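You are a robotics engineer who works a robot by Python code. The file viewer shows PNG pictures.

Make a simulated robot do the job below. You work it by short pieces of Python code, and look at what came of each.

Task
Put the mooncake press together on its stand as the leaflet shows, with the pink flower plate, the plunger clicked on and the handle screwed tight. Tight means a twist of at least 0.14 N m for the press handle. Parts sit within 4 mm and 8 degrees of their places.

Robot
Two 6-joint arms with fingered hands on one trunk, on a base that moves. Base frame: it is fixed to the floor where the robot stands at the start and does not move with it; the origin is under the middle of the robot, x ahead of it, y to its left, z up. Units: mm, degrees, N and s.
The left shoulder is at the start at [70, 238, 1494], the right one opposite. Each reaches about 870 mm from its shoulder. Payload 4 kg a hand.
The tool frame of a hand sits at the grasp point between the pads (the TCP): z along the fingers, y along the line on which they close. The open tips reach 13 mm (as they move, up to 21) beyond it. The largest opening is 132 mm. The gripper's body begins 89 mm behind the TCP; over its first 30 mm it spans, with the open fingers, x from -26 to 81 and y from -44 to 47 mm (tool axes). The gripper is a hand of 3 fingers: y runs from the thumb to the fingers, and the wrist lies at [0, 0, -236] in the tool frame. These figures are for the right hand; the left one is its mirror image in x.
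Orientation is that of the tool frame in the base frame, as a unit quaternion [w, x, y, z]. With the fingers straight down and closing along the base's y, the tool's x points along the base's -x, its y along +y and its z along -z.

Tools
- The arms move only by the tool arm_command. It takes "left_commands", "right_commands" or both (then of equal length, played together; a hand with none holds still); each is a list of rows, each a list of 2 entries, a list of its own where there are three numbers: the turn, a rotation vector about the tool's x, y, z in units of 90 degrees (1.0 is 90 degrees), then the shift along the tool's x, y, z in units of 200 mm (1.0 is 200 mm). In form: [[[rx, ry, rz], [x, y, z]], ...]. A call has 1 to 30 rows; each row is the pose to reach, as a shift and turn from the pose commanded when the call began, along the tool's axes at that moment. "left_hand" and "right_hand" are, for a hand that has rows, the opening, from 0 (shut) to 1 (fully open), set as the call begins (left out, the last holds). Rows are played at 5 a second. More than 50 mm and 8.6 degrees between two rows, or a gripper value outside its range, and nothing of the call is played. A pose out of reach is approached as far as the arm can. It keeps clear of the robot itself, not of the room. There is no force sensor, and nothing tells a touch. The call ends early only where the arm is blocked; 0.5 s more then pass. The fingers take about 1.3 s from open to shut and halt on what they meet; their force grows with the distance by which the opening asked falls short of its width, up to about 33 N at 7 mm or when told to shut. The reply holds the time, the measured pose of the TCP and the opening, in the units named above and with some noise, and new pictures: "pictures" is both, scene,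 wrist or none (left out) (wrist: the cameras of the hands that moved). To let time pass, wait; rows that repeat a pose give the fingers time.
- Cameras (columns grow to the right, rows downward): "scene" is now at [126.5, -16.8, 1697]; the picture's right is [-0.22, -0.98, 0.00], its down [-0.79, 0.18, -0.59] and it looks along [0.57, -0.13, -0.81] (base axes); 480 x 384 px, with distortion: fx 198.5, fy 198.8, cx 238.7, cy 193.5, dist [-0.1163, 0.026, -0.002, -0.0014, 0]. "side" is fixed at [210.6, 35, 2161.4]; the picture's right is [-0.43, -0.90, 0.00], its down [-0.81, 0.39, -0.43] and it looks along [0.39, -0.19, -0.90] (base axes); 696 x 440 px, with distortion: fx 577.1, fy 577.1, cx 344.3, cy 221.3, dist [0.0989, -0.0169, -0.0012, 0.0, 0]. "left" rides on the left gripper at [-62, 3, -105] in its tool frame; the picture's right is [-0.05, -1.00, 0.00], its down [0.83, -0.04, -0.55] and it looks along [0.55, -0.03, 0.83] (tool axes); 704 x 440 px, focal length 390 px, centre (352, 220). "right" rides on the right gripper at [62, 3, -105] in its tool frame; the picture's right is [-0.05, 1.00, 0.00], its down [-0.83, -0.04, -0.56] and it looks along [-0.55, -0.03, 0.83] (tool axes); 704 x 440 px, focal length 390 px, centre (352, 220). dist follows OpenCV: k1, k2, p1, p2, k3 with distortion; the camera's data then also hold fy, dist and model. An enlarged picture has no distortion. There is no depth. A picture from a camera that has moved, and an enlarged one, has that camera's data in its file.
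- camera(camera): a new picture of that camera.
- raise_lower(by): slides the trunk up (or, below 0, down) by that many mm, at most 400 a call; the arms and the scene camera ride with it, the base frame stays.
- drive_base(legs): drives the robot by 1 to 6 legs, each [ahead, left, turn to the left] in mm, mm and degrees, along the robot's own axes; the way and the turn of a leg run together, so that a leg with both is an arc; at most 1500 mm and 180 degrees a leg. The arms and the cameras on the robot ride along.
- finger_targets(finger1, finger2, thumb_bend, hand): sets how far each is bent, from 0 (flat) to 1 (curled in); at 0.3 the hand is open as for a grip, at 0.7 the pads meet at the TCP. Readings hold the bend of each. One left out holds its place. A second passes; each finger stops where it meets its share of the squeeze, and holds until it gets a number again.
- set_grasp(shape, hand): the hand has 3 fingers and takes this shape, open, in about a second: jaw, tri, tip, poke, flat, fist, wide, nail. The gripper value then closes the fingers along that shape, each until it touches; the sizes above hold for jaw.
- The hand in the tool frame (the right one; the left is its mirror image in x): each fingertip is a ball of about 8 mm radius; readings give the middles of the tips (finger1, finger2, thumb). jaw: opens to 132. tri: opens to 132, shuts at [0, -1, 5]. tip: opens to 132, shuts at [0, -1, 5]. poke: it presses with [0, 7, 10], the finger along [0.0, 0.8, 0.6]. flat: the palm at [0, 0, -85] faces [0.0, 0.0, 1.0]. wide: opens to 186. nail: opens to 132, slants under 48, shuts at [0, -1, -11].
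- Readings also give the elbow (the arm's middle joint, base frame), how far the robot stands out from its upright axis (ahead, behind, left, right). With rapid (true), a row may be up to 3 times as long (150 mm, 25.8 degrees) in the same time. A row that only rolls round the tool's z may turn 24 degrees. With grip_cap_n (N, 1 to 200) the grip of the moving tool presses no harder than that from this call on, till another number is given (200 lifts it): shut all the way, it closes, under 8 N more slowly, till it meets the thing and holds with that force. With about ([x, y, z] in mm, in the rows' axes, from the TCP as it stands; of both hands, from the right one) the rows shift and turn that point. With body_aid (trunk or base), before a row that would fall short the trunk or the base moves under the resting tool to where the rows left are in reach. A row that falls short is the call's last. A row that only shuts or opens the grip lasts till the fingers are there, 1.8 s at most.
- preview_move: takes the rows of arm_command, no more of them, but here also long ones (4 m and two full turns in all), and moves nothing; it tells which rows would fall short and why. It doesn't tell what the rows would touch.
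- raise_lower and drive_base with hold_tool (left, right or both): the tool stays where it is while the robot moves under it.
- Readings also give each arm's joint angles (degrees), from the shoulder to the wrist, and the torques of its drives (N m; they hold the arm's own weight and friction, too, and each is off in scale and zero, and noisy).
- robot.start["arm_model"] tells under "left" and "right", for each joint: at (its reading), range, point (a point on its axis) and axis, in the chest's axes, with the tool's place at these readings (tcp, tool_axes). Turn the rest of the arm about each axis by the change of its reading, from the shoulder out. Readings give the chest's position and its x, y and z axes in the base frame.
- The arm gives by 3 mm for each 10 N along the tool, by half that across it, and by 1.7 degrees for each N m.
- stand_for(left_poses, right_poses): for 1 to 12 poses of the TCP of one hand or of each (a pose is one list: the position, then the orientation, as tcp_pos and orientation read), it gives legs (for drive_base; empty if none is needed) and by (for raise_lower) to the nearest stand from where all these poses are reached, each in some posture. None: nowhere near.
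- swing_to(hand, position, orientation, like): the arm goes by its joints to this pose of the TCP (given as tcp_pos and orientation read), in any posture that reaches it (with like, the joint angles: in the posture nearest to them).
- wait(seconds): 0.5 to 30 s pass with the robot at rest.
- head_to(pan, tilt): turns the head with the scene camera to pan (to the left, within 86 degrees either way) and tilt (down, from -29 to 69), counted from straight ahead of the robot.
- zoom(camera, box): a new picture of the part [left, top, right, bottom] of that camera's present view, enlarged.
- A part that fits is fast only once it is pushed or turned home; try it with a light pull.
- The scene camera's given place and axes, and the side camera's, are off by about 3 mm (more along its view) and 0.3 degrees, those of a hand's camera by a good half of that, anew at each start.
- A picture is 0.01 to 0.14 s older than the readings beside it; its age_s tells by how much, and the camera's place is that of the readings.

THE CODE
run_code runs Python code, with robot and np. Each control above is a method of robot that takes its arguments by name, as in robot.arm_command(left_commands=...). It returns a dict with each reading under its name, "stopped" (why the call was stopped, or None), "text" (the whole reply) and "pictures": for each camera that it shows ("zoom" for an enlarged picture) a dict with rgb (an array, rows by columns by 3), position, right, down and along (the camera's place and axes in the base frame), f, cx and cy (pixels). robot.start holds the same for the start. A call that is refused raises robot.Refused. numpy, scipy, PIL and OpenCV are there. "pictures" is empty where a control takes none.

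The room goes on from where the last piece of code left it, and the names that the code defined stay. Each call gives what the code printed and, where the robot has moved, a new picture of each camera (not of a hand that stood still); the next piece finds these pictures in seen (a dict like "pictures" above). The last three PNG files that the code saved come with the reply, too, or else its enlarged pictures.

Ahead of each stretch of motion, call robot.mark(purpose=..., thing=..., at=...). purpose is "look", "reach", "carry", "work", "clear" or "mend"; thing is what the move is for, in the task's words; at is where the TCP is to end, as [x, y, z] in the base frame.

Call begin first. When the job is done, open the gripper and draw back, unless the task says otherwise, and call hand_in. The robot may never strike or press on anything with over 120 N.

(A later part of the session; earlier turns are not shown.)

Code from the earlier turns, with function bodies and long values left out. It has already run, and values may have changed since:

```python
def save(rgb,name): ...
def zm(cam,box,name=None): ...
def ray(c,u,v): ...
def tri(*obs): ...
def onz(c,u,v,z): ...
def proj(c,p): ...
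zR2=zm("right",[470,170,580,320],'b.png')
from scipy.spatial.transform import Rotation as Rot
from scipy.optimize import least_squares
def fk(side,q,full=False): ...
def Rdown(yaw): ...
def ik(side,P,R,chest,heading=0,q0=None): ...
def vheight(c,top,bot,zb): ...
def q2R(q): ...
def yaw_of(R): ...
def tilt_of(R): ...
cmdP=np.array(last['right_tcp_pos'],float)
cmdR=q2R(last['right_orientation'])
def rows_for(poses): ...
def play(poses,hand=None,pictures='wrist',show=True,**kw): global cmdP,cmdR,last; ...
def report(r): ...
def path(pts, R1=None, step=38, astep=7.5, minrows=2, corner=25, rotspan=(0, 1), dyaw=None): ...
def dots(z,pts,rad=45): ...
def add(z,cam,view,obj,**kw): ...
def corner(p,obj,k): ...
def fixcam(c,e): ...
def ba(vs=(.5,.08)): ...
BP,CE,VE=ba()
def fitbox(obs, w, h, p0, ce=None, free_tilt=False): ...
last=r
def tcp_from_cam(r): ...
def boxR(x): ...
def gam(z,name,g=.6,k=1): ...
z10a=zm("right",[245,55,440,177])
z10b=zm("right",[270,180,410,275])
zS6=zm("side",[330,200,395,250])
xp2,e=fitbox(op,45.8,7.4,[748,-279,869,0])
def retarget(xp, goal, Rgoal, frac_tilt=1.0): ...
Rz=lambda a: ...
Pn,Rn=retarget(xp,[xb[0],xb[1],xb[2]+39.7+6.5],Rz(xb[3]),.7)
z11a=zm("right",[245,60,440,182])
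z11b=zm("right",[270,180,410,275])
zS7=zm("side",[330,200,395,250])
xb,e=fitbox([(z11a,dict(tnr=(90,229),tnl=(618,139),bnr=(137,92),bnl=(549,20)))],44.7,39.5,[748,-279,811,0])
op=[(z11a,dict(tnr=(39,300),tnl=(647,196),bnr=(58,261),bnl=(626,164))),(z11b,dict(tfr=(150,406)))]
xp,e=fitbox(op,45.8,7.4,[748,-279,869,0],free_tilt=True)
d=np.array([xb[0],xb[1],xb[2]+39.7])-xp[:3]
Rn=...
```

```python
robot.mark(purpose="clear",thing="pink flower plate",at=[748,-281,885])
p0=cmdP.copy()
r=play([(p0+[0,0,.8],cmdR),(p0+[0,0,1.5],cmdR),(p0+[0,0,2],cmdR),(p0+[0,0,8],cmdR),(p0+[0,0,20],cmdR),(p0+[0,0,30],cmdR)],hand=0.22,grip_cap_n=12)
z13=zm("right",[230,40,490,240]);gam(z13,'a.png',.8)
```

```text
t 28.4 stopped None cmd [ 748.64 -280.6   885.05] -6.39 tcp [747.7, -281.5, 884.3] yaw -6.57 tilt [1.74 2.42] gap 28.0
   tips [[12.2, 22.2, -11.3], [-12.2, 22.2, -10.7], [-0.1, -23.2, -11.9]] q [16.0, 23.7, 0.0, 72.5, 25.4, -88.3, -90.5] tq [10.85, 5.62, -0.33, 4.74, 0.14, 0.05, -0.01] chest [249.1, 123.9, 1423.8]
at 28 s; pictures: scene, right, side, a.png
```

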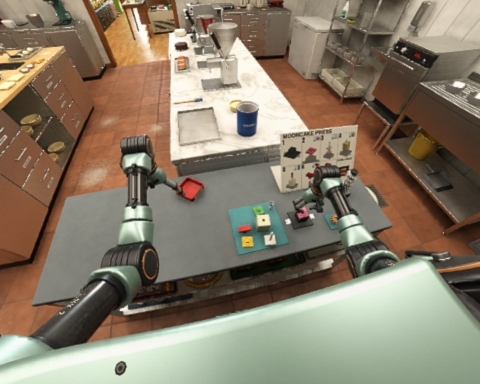

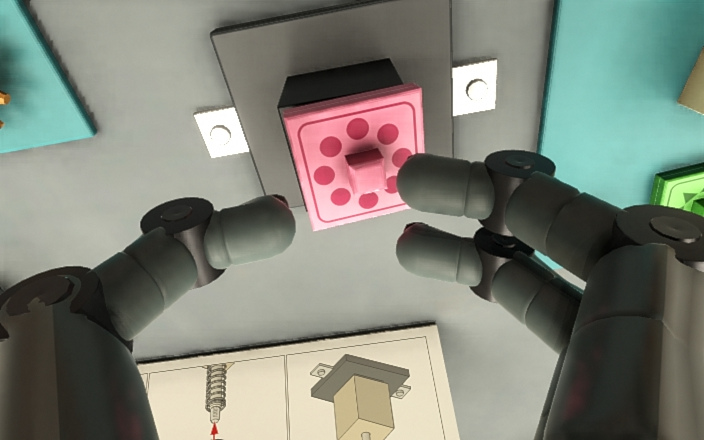

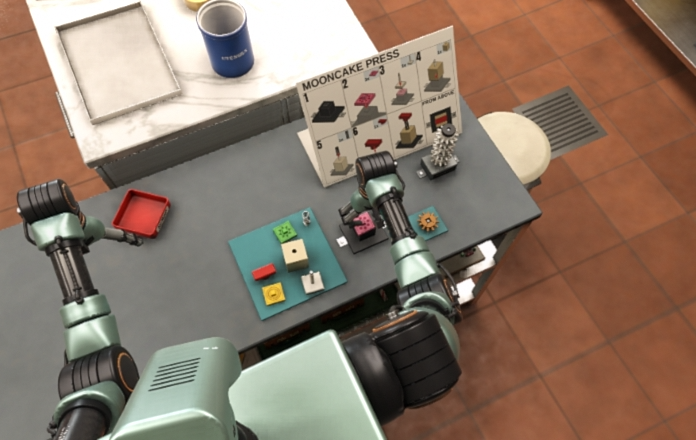

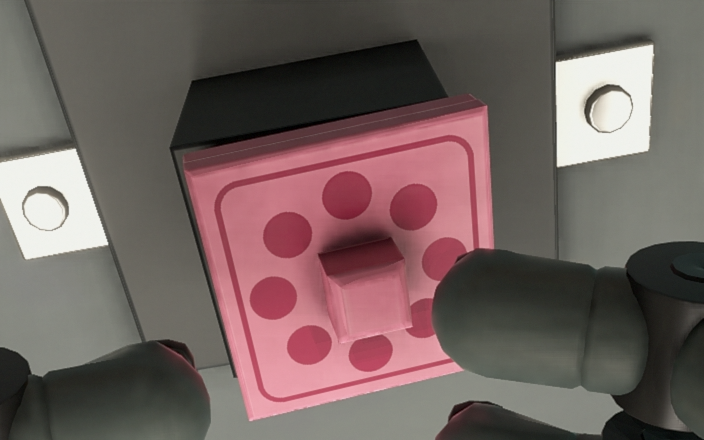

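```python
xb,e=fitbox([(z13,dict(tnr=(171,148),bnr=(192,80),bnl=(417,40),tfr=(233,378)))],44.7,39.5,[748,-279,811,0]);print('block',xb,e)
op=[(z13,dict(tnr=(183,170),tnl=(487,106),bnr=(185,155),bnl=(470,94),tfr=(250,421)))]
xp,e=fitbox(op,45.8,7.4,[748,-279,855,0],free_tilt=True);print('plate',xp,e)
zS9=zm("side",[335,200,395,245]);gam(zS9,'a.png',.7)
z=zm("scene",[285,198,325,230]);gam(z,'b.png',.7)
z13a=zm("right",[260,50,440,162]);gam(z13a,'c.png',.6)
```

```text
block [ 748.33 -279.04  811.26   -0.33] 0.64
plate [ 748.81 -275.89  853.83   -0.54   -7.15   -1.27] 0.84
at 28 s; pictures: a.png, b.png, c.png
```

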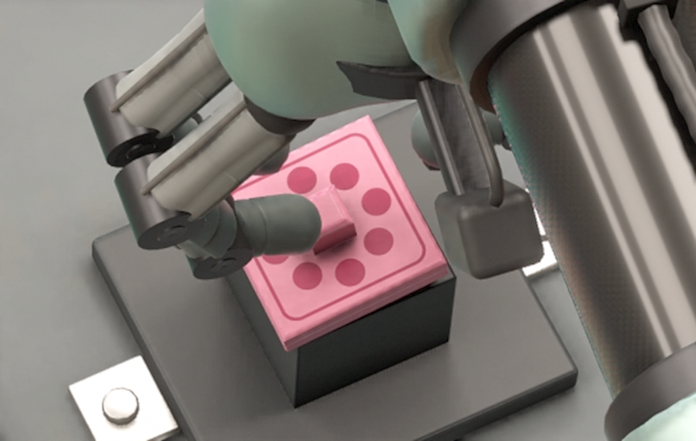

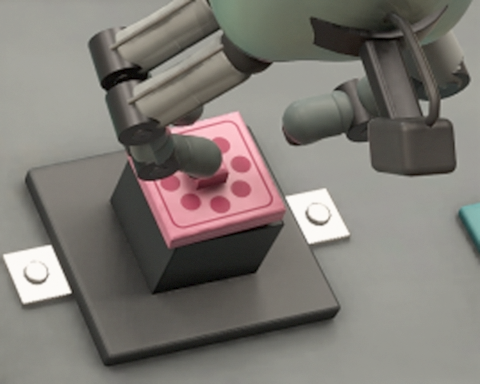

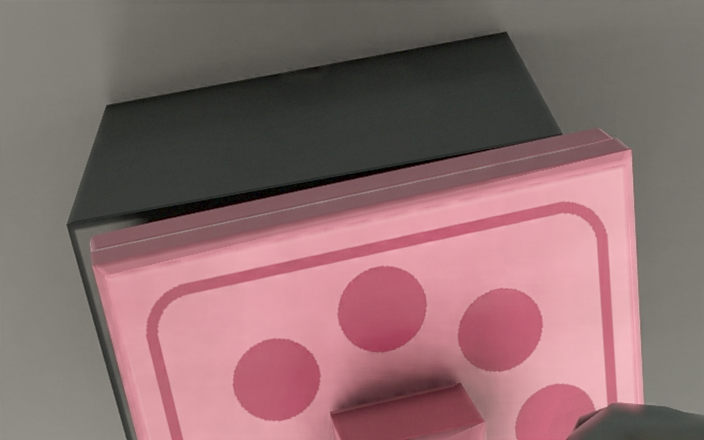

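```python
robot.mark(purpose="mend",thing="pink flower plate",at=[748.5,-283,861])
r=robot.set_grasp(shape="jaw",hand="right");last=r
ps=path([[749.0,-277.0,860.5]],Rdown(-0.2),step=5)
r=play([ps[0]]+ps,hand=0.47,grip_cap_n=12)
z14=zm("right",[210,50,510,280]);gam(z14,'a.png',.7)
```

```text
t 31.5 stopped None cmd [ 749.  -277.   860.5] -0.2 tcp [747.9, -276.7, 860.8] yaw -0.34 tilt [0.   0.23] gap 61.6
   tips [[12.4, 39.1, 5.4], [-11.7, 39.0, 4.5], [0.1, -39.5, 3.9]] q [18.0, 20.3, 0.0, 66.9, 19.5, -86.0, -97.6] tq [10.84, 4.47, 0.08, 5.37, 0.03, 0.0, 0.05] chest [249.2, 124.1, 1423.8]
at 31 s; pictures: scene, right, side, a.png
```

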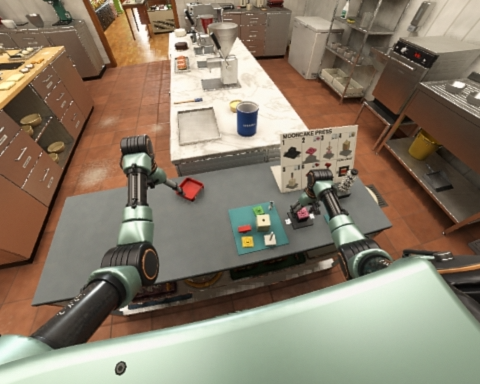

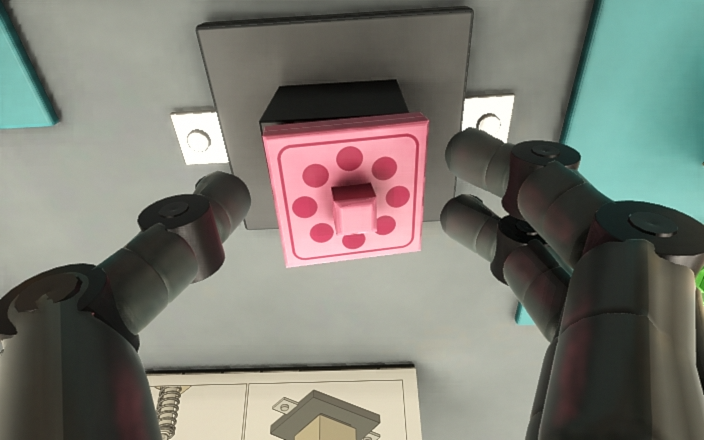

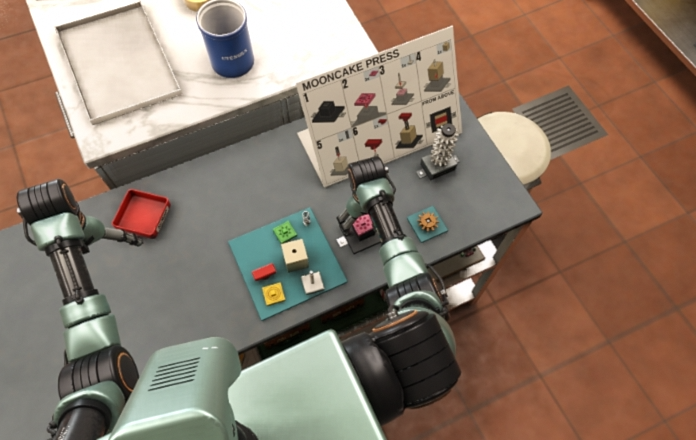

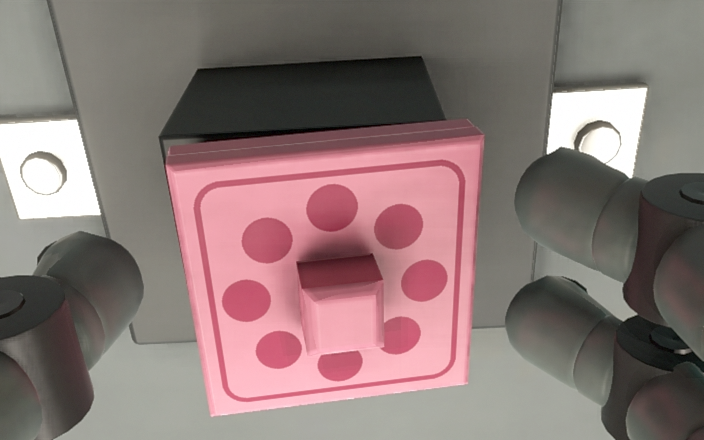

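```python
xb,e=fitbox([(z14,dict(tnr=(160,136),bnr=(198,69),bnl=(421,56)))],44.7,39.5,[748,-279,811,0]);print('block',xb,e)
op=[(z14,dict(tnr=(165,165),tnl=(484,135),bnr=(169,146),bnl=(468,119),tfr=(211,416),tfl=(467,384)))]
xp,e=fitbox(op,45.8,7.4,[748,-279,855,0],free_tilt=True);print('plate',xp,e)
c=fixcam(z14,CE['right']);f1=onz(c,515,205,857.5);f2=onz(c,505,320,857.5);print(f1,f2)
dy=(xb[1]+22.9)-(f1[1]+f2[1])/2;print(dy)
p0=cmdP.copy()
r=play([(p0+[0,dy*s,0],cmdR) for s in (.3,.55,.7,.85,1.0)])
z15=zm("right",[210,50,510,280]);gam(z15,'a.png',.7)
```

```text
block [ 747.33 -280.31  810.07   -0.04] 0.25
plate [ 747.26 -277.32  853.95   -0.69   -8.1    -0.24] 0.49
[ 736.21 -247.8   857.5 ] [ 757.49 -247.89  857.5 ]
-9.560253957427904
t 32.8 stopped None cmd [ 749.   -286.56  860.5 ] -0.2 tcp [747.2, -287.0, 859.8] yaw -0.34 tilt [0.   0.23] gap 62.3
   tips [[12.4, 39.1, 5.4], [-11.7, 39.0, 4.5], [0.1, -39.5, 3.9]] q [18.4, 21.4, 0.0, 65.8, 20.5, -85.5, -98.3] tq [11.22, 5.23, 0.16, 4.66, 0.02, -0.03, -0.01] chest [249.2, 124.1, 1423.8]
at 33 s; pictures: scene, right, side, a.png
```

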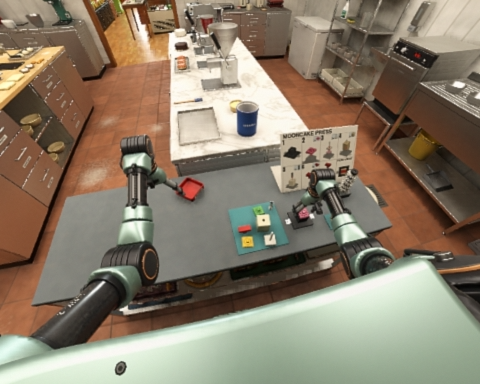

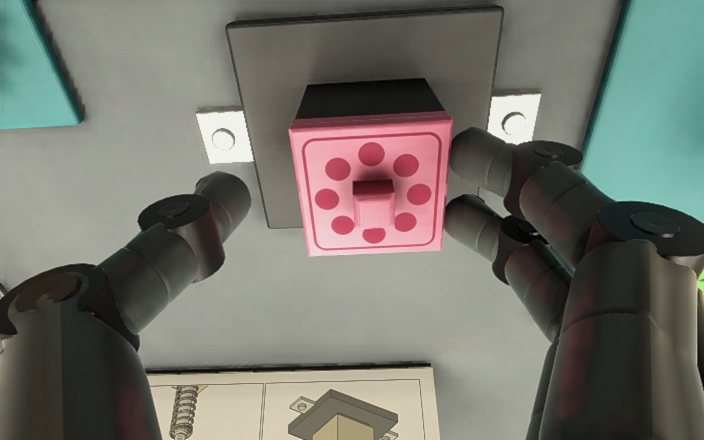

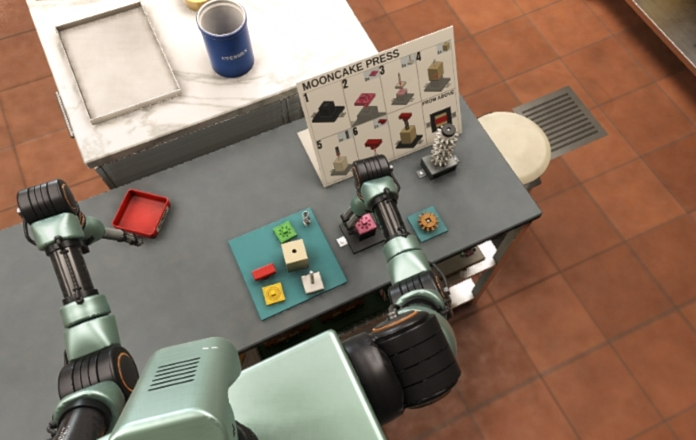

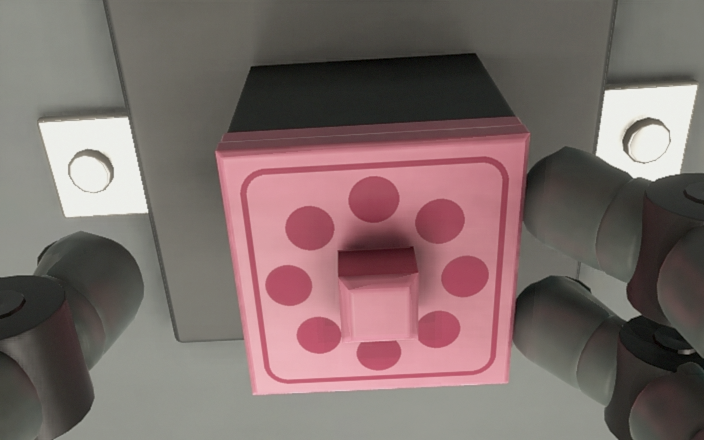

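```python
xb,e=fitbox([(z15,dict(bnr=(251,66),bnl=(476,53)))],44.7,39.5,[748,-279,811,0]);print('block',xb,e)
op=[(z15,dict(tnr=(215,152),tnl=(530,133),bnr=(224,133),bnl=(518,116),tfr=(253,395),tfl=(509,383)))]
xp,e=fitbox(op,45.8,7.4,[748,-279,855,0],free_tilt=True);print('plate',xp,e)
robot.mark(purpose="reach",thing="plunger",at=[674.4,-102.9,820])
p0=cmdP.copy();R0_=cmdR.copy()
pre=[(p0+[0,3.5,0],cmdR),(p0+[0,7,1.5],cmdR)]
sv=cmdP;cmdP=pre[-1][0]
ps=path([[748,-279,918],[680,-112,925],[674.4,-102.9,905]],Rdown(-8.8),step=36,corner=35,rotspan=(.2,1));cmdP=sv
ps=pre+ps
print(np.array([p for p,_ in ps]));print(robot.preview_move(right_commands=rows_for(ps))['text'])
```

```text
block [ 747.1  -278.21  811.11   -0.23] 0.0
plate [ 747.66 -278.27  850.87    0.03    0.11   -0.28] 0.83
[[ 749.   -283.06  860.5 ]
 [ 749.   -279.56  862.  ]
 [ 748.81 -279.45  872.59]
 [ 748.43 -279.17  891.72]
 [ 743.5  -267.79  913.66]
 [ 731.87 -239.37  919.66]
 [ 718.89 -207.51  921.  ]
 [ 705.91 -175.64  922.33]
 [ 693.98 -146.34  923.56]
 [ 683.9  -122.01  922.74]
 [ 677.02 -107.15  914.35]
 [ 674.4  -102.9   905.  ]]
every row is in reach
right fingertips at the last pose, as now bent (base frame): [[668.0, -62.0, 899.0], [692.0, -66.0, 899.0], [668.0, -142.0, 900.0]]
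at 33 s; pictures: scene, side
```

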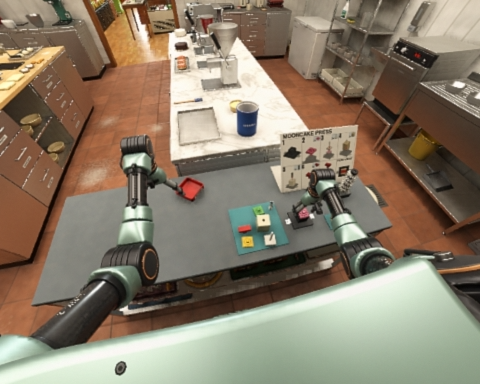

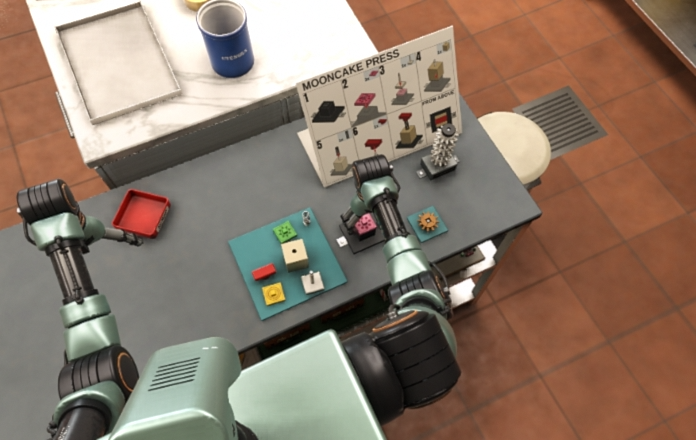

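```python
r=play(ps)
z16=zm("right",[240,10,480,200]);gam(z16,'a.png',1)
z16b=zm("right",[280,15,420,103]);gam(z16b,'b.png',1.3)
z=zm("side",[335,200,395,245]);gam(z,'c.png',.7)
```

```text
t 36.0 stopped None cmd [ 674.4 -102.9  905. ] -8.8 tcp [674.0, -102.9, 903.9] yaw -8.72 tilt [ 0.1  -0.24] gap 62.2
   tips [[12.4, 39.1, 5.4], [-11.7, 39.0, 4.5], [0.1, -39.5, 3.9]] q [2.1, -2.0, 0.0, 99.9, -2.2, -101.7, -81.7] tq [7.21, -0.34, 0.17, 5.29, 0.08, -0.06, 0.03] chest [248.5, 124.7, 1424.4]
at 36 s; pictures: scene, right, side, a.png, b.png, c.png
```

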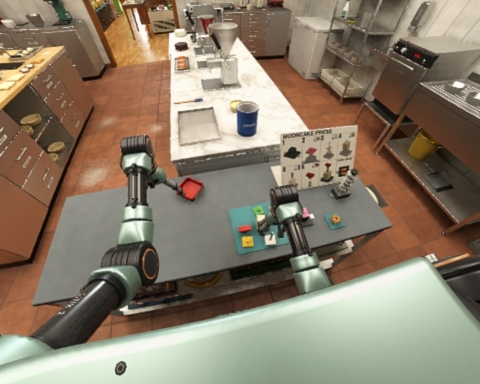

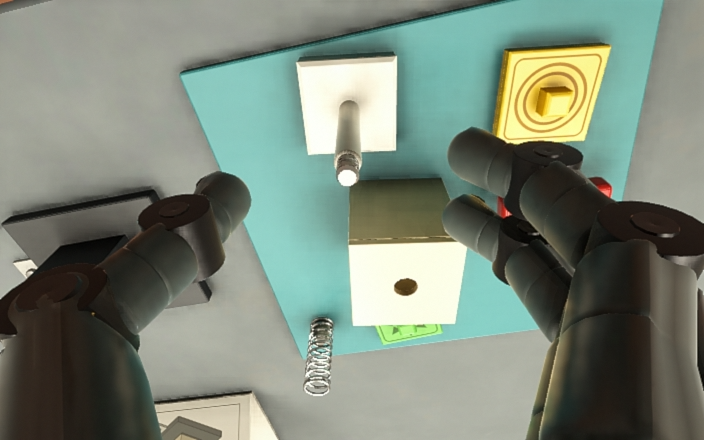

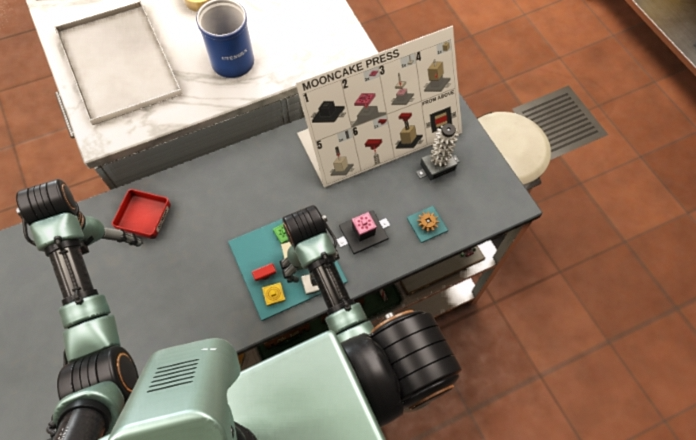

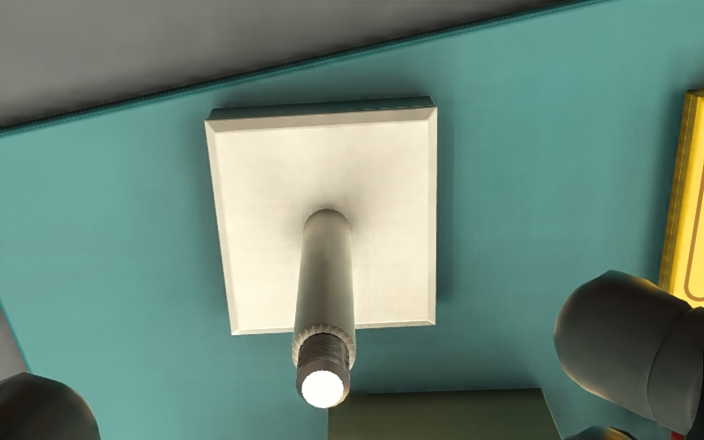

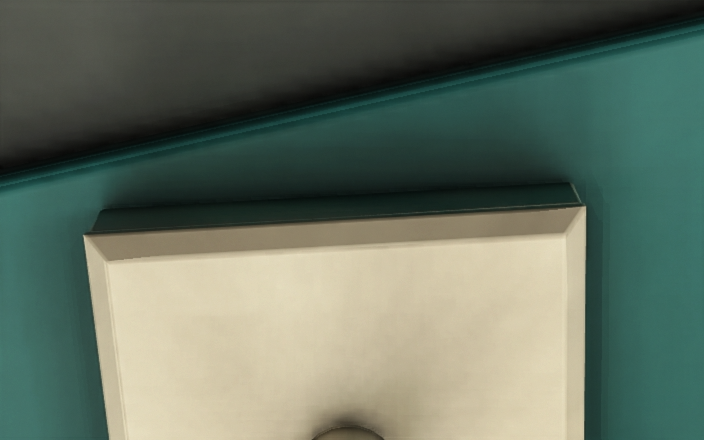

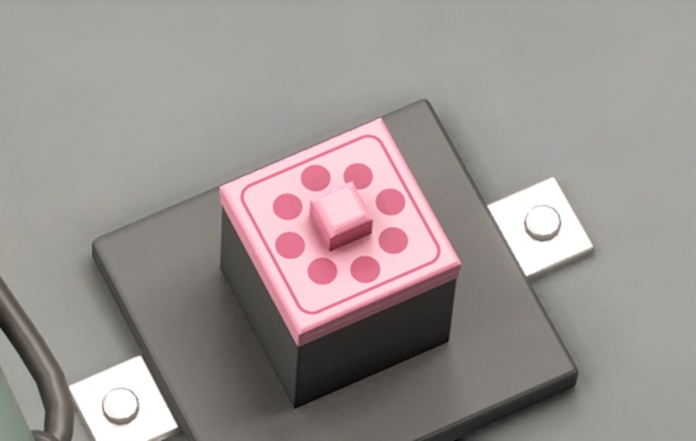

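```python
opl=[(z16,dict(tnr=(204,120),tnl=(438,106),tfl=(436,324),tfr=(231,335))),(z16b,dict(tnr=(83,234),tnl=(587,205),bnr=(103,209),bnl=(570,182)))]
for h in (9,10,10.5,11,12):
    print(h,*fitbox(opl,45.8,h,[674,-103,807,-8]))
xpl,e=fitbox(opl,45.8,10.5,[674,-103,807,-8])
c=fixcam(z16,CE['right'])
def onaxis(c,uv,xy):
    zs=np.linspace(780,1050,2701);e=[np.linalg.norm(proj(c,[xy[0],xy[1],z])-uv) for z in zs];i=int(np.argmin(e));return round(zs[i],1),round(e[i],1)
print('tip',onaxis(c,(322,389),xpl[:2]),'shoulder',onaxis(c,(324,350),xpl[:2]),'root',onaxis(c,(327,232),xpl[:2]))
print(tri((c,322,389),(fixcam(zR2,CE['right']),416,215)))
z16s=zm("right",[290,165,500,405]);gam(z16s,'a.png',1)
z16r=zm("right",[300,130,400,195]);gam(z16r,'b.png',1)
z16p=zm("right",[270,310,400,402]);gam(z16p,'c.png',1)
```

```text
9 [ 672.97 -103.34  809.     -8.61] 2.73
10 [ 672.99 -103.34  808.23   -8.6 ] 2.22
10.5 [ 673.01 -103.35  807.84   -8.6 ] 2.0
11 [ 673.02 -103.35  807.45   -8.6 ] 1.81
12 [ 673.05 -103.36  806.66   -8.6 ] 1.6
tip (np.float64(891.8), np.float64(0.1)) shoulder (np.float64(878.7), np.float64(0.7)) root (np.float64(821.1), np.float64(0.1))
(array([ 673.32, -103.43,  891.02]), array([0.08, 0.08]))
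at 36 s; pictures: a.png, b.png, c.png
```

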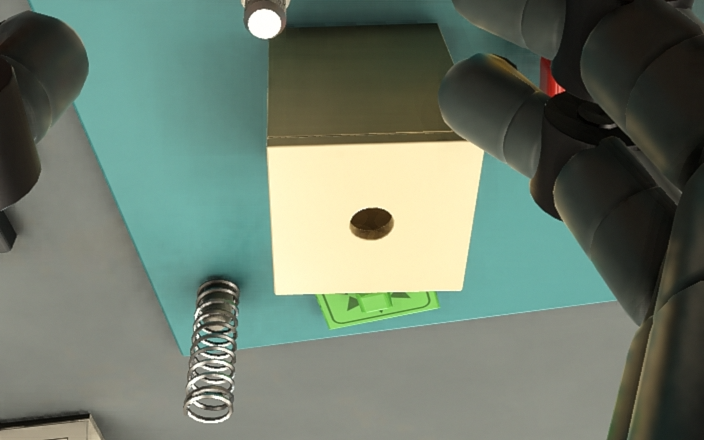

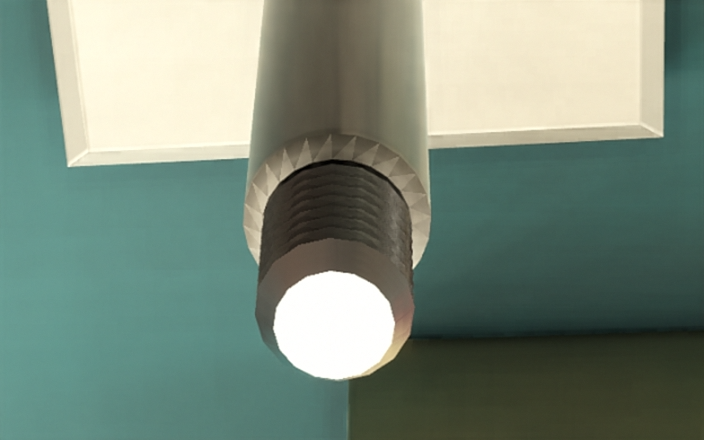

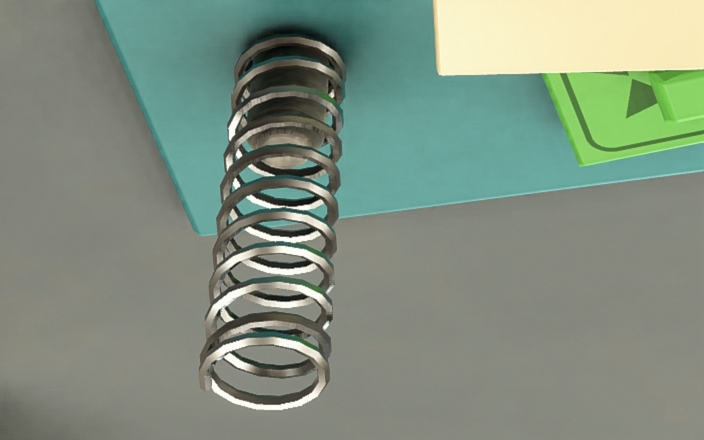

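```python
xpl,e=fitbox(opl,45.8,12,[674,-103,807,-8])
def RdownT(yaw,tx=0): return Rz(yaw)@Rot.from_euler('x',tx,degrees=True).as_matrix()@np.diag([-1.,1,-1])
r=play(path([[673.5,-103.3,821.2]],RdownT(-8.7,1.0),step=22),hand=0.44)
z17=zm("right",[190,80,520,300]);gam(z17,'a.png',1)
```

```text
t 37.7 stopped None cmd [ 673.5 -103.3  821.2] -8.7 tcp [672.9, -103.1, 820.4] yaw -8.72 tilt [0.07 0.91] gap 57.8
   tips [[11.6, 37.0, 5.1], [-12.2, 37.4, 4.8], [-0.3, -38.0, 3.9]] q [2.2, -0.9, 0.0, 84.7, 0.0, -86.8, -81.3] tq [7.19, -1.05, -0.01, 5.94, -0.03, -0.02, 0.02] chest [248.4, 124.7, 1424.4]
at 38 s; pictures: scene, right, side, a.png
```

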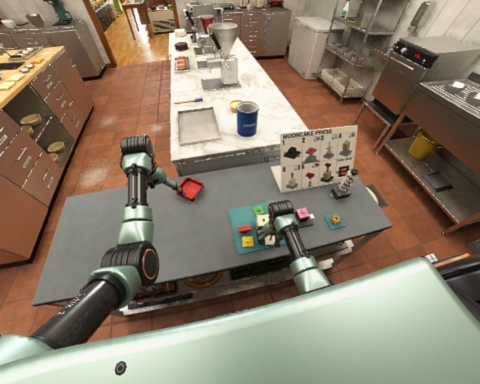

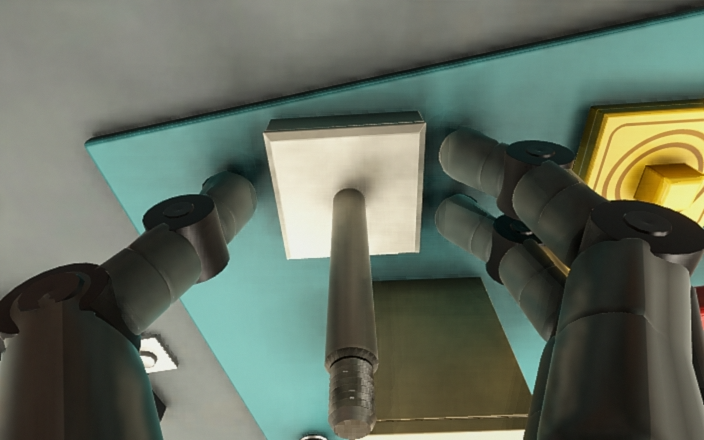

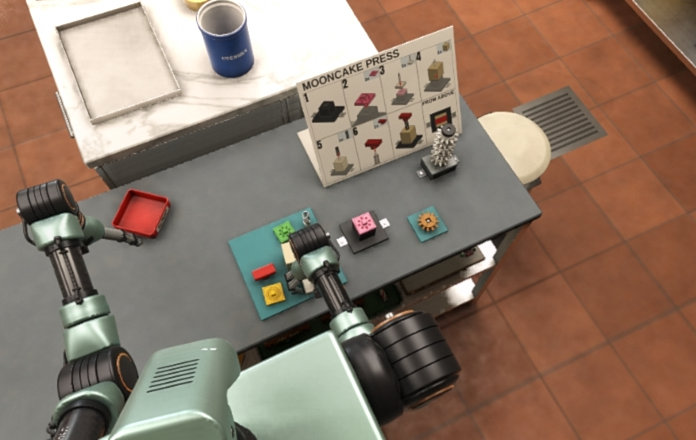

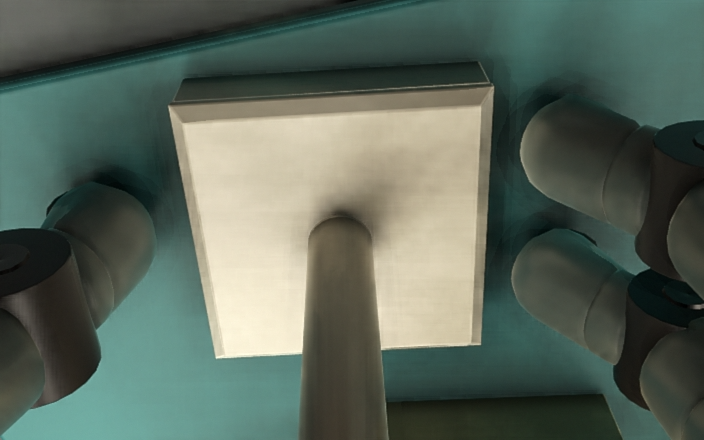

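```python
o17=dict(tnr=(168,103),tnl=(495,85),tfl=(481,345),tfr=(217,358),bnr=(184,79),bnl=(479,61))
print(fitbox([(z17,o17)],45.8,12,[674,-103,807,-8]))
r=play([(cmdP,cmdR)],hand=0,grip_cap_n=16)
z18=zm("right",[190,80,520,300]);gam(z18,'a.png',1)
```

```text
(array([ 673.49, -102.44,  806.43,   -8.51]), np.float64(1.28))
t 39.1 stopped None cmd [ 673.5 -103.3  821.2] -8.7 tcp [673.0, -102.6, 820.4] yaw -8.72 tilt [0.18 0.91] gap 42.0
   tips [[12.4, 27.3, 5.3], [-12.0, 28.0, 4.8], [-0.3, -29.2, 3.9]] q [2.1, -0.9, 0.0, 84.8, -0.1, -86.8, -81.3] tq [7.2, -0.54, -0.09, 5.92, 0.11, 0.02, -0.01] chest [248.6, 124.6, 1424.4]
at 39 s; pictures: scene, right, side, a.png
```

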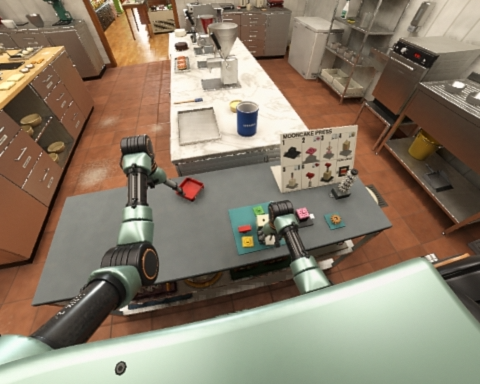

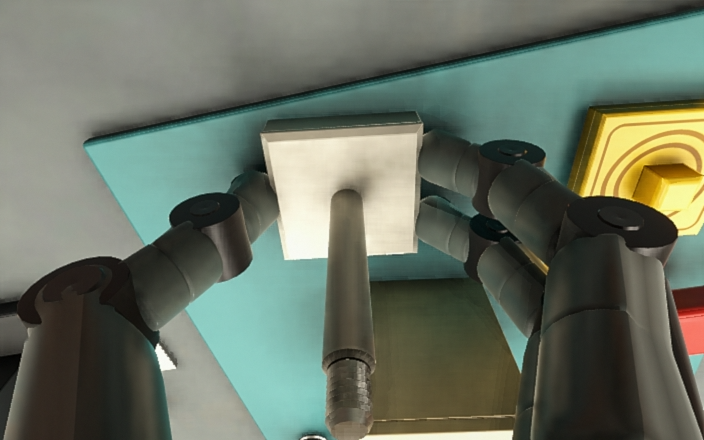

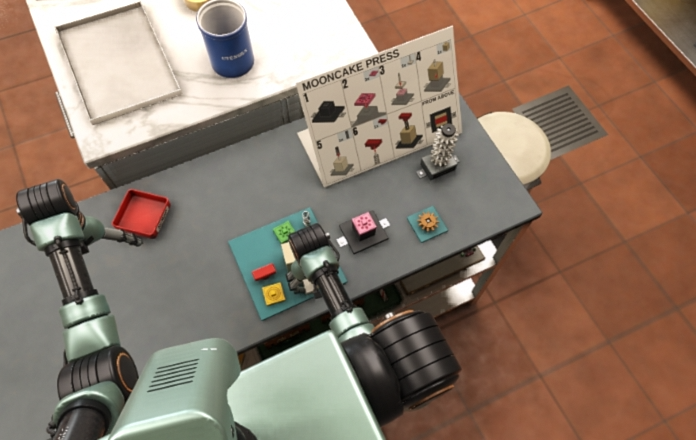

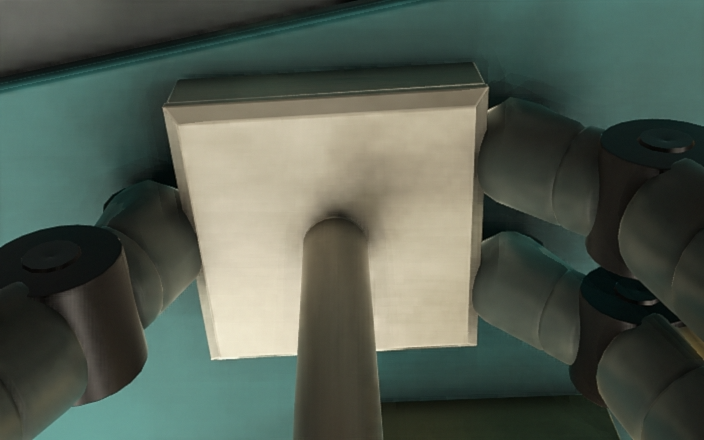

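```python
robot.mark(purpose="carry",thing="plunger",at=[748,-279,873])
r=play([(cmdP+[0,0,d],cmdR) for d in (3,9,16)])
z19=zm("right",[190,80,520,300]);gam(z19,'a.png',1)
z19b=zm("right",[290,330,410,440]);gam(z19b,'b.png',1)
```

```text
t 40.2 stopped None cmd [ 673.5 -103.3  837.2] -8.7 tcp [673.3, -102.5, 835.3] yaw -8.72 tilt [0.18 0.91] gap 42.0
   tips [[12.4, 27.3, 5.3], [-12.0, 28.0, 4.8], [-0.3, -29.2, 3.9]] q [1.7, -0.9, 0.0, 88.1, 0.0, -89.6, -81.3] tq [7.85, -1.29, -0.11, 6.12, 0.02, -0.03, -0.02] chest [248.6, 124.6, 1424.4]
at 40 s; pictures: scene, right, side, a.png, b.png
```

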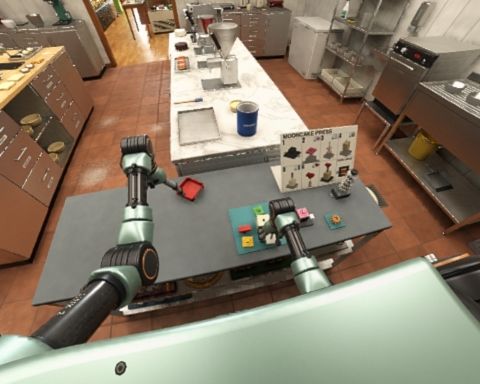

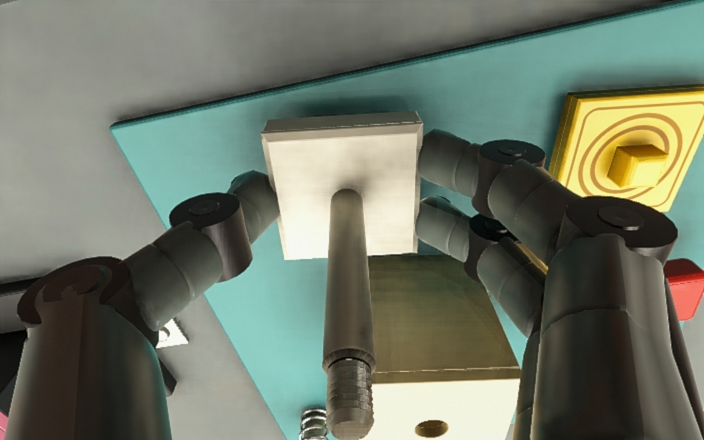

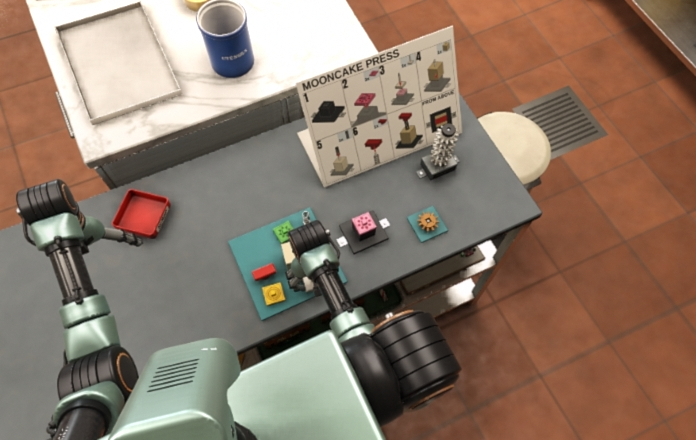

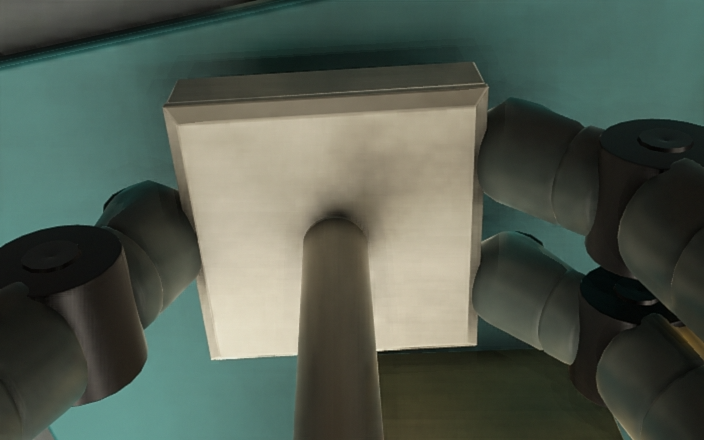

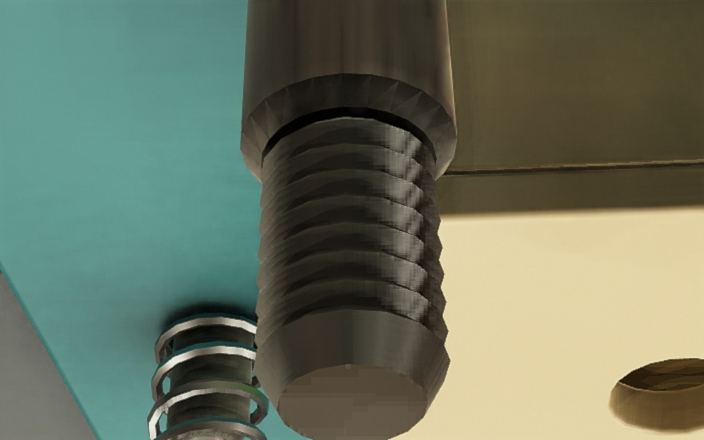

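```python
def fitpts(obs,model,p0,free_tilt=True,ce=None):
    def f(x):
        Rb=boxR(x);res=[]
        for z,d in obs:
            c=fixcam(z,CE['right'] if ce is None else ce)
            for k,uv in d.items(): res.append(proj(c,x[:3]+Rb@model[k])-uv)
        return np.concatenate(res)
    s=least_squares(f,np.r_[p0,[0,0] if free_tilt else []]);return s.x,np.sqrt(np.mean(s.fun**2)).round(2)
def boxmodel(w,h): return {a+b+c:np.array([w/2*(1 if b=='f' else -1),w/2*(1 if c=='l' else -1),h if a=='t' else 0]) for a in'tb' for b in'fn' for c in'lr'}
MPL=boxmodel(45.8,12);MPL['tip']=np.array([0,0,84.3])
o19=dict(tnr=(163,104),tnl=(489,85),tfl=(476,345),tfr=(212,359),bnr=(178,80),bnl=(473,62))
print(fitpts([(z19,o19)],MPL,[673,-103,822,-8]))
xp,e=fitpts([(z19,o19),(z19b,dict(tip=(352,403)))],MPL,[673,-103,822,-8]);print(xp,e)
Pn,Rn=retarget(xp,[747.7,-278.8,875],Rz(0),1)
Pn[2]-=1.0
print(Pn,yaw_of(Rn),tilt_of(Rn))
ps=path([[675,-112,898],[Pn[0]-4,Pn[1]+10,906],Pn],Rn,step=30,corner=40,rotspan=(.15,.9))
print(len(ps),robot.preview_move(right_commands=rows_for(ps))['text'])
r=play(ps)
z20a=zm("right",[245,55,440,177]);gam(z20a,'a.png',.8)
z20b=zm("right",[250,200,450,440]);gam(z20b,'b.png',.8)
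zS10=zm("side",[330,195,400,250]);gam(zS10,'c.png',.7)
```

```text
(array([ 674.61, -103.2 ,  821.2 ,   -8.64,   -0.69,   -1.16]), np.float64(1.01))
[ 674.14 -103.08  821.9    -8.59   -0.3     0.08] 1.43
[ 746.98 -279.23  889.3 ] -0.10639522001733485 [0.03 1.31]
12 every row is in reach
right fingertips at the last pose, as now bent (base frame): [[734.0, -251.0, 885.0], [758.0, -251.0, 885.0], [746.0, -308.0, 884.0]]
t 43.6 stopped None cmd [ 746.98 -279.23  889.3 ] -0.11 tcp [747.2, -279.8, 887.9] yaw -0.00 tilt [0.11 1.15] gap 42.0
   tips [[12.4, 27.3, 5.3], [-12.0, 28.0, 4.8], [-0.3, -29.2, 3.9]] q [17.0, 22.6, 0.0, 72.7, 22.6, -90.7, -96.5] tq [11.41, 5.13, 0.34, 5.46, 0.0, -0.13, -0.01] chest [249.6, 124.0, 1423.9]
at 44 s; pictures: scene, right, side, a.png, b.png, c.png
```

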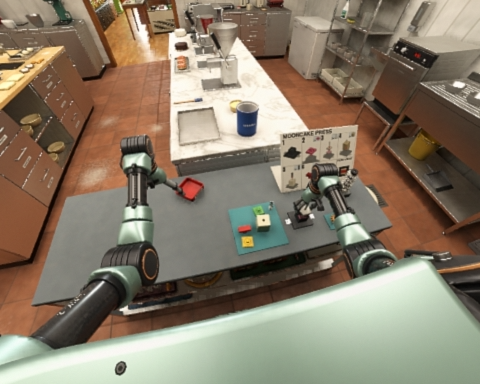

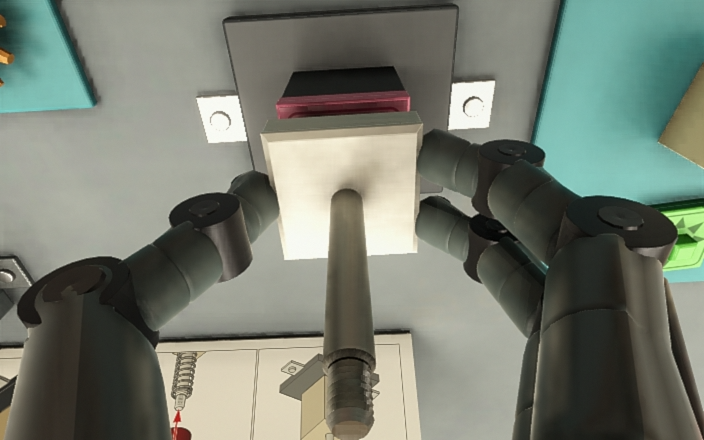

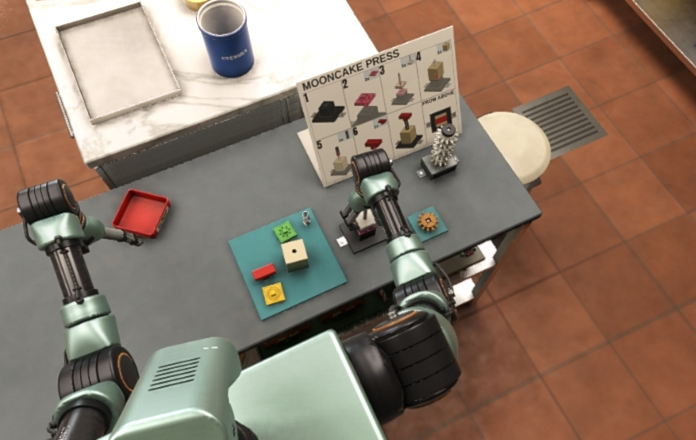

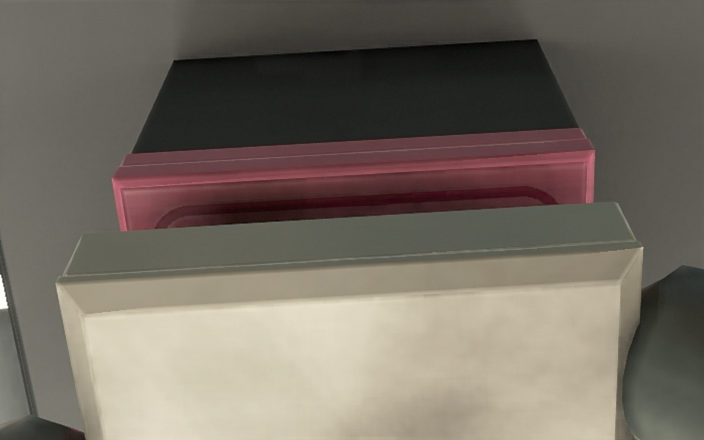

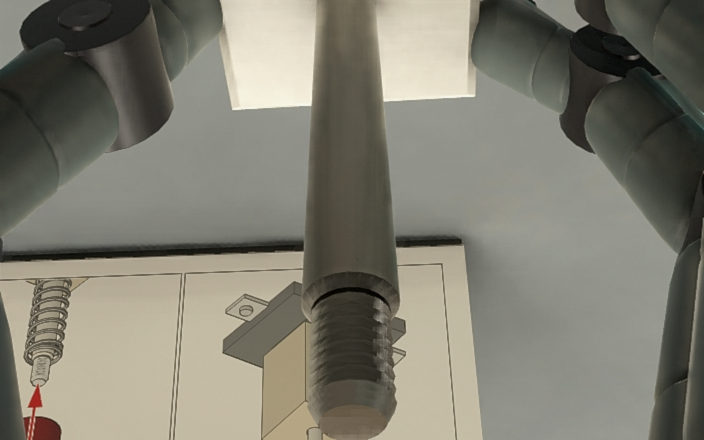

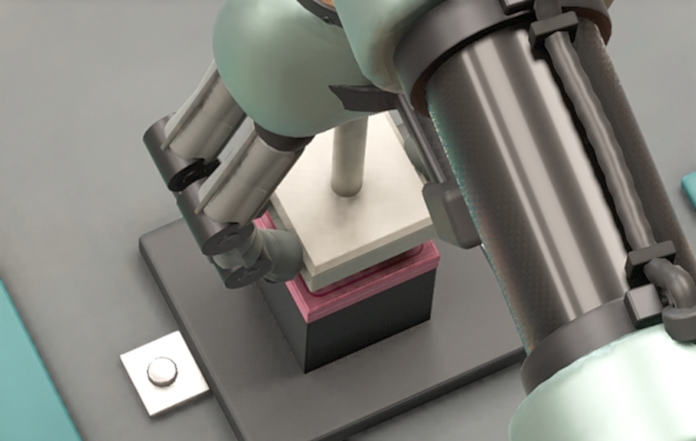

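```python
xq,e=fitbox([(z20a,dict(tnr=(111,178),tnl=(596,149),bnr=(125,154),bnl=(582,127)))],45.8,7.4,[748,-279,851,0]);print('plate',xq,e)
xb,e=fitbox([(z20a,dict(bnr=(174,60),bnl=(537,39)))],44.7,39.5,[748,-279,811,0]);print('block',xb,e)
o=[(z20a,dict(tnr=(55,280),tnl=(644,246),bnr=(82,235),bnl=(616,201))),(z20b,dict(tfr=(233,110),tfl=(476,96),tip=(352,421)))]
for h in (11.7,12,12.3):
    M=boxmodel(45.8,h);M['tip']=np.array([0,0,84.3])
    print(h,*fitpts(o,M,[748,-279,875,0]))
xp,e=fitpts(o,MPL,[748,-279,875,0])
c=fixcam(zS10,CE['side']);off=np.array([BP['block_x'],BP['block_y'],BP['block_z']+39.7])-xq[:3]
print([proj(c,xq[:3]+off+boxmodel(45.8,7.4)[k]) for k in('tnl','tnr')],[proj(c,xp[:3]+off+boxR(xp)@MPL[k]) for k in('bnl','tnl','bnr')])
```

```text
plate [ 747.58 -279.97  852.38    0.02] 1.24
block [ 747.21 -279.97  812.47   -0.14] 0.0
11.7 [ 747.17 -280.15  876.67    0.11   -0.26   -0.87] 1.28
12 [ 747.13 -280.15  876.55    0.11   -0.25   -0.75] 1.52
12.3 [ 747.08 -280.14  876.44    0.12   -0.25   -0.64] 1.88
[array([307.99, 314.7 ]), array([440.07, 257.4 ])] [array([310.79, 293.69]), array([311.94, 277.73]), array([444.14, 235.39])]
at 44 s; pictures: none, as the robot has not moved
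```

```python
Pn,Rn=retarget(xp,[xq[0],xq[1],xq[2]+8],Rz(xq[3]),.6);print(Pn)
p0=cmdP.copy();dz=Pn[2]-p0[2]
r=play([(np.r_[Pn[:2],p0[2]+d],Rn) for d in (-2,-5,-8,-11,-14,dz)])
z21a=zm("right",[245,55,440,177]);gam(z21a,'a.png',.8)
zS11=zm("side",[330,195,400,250]);gam(zS11,'b.png',.7)
```

```text
[ 747.52 -279.08  873.13]
t 45.2 stopped None cmd [ 747.52 -279.08  873.13] -0.2 tcp [747.2, -277.7, 873.4] yaw 0.00 tilt [-0.34  1.15] gap 42.0
   tips [[12.4, 27.3, 5.3], [-12.0, 28.0, 4.8], [-0.3, -29.2, 3.9]] q [18.0, 21.6, 0.0, 68.8, 21.6, -88.5, -97.7] tq [10.18, 4.34, 0.08, 3.9, 0.03, 0.2, -0.03] chest [248.1, 124.3, 1424.0]
at 45 s; pictures: scene, right, side, a.png, b.png
```

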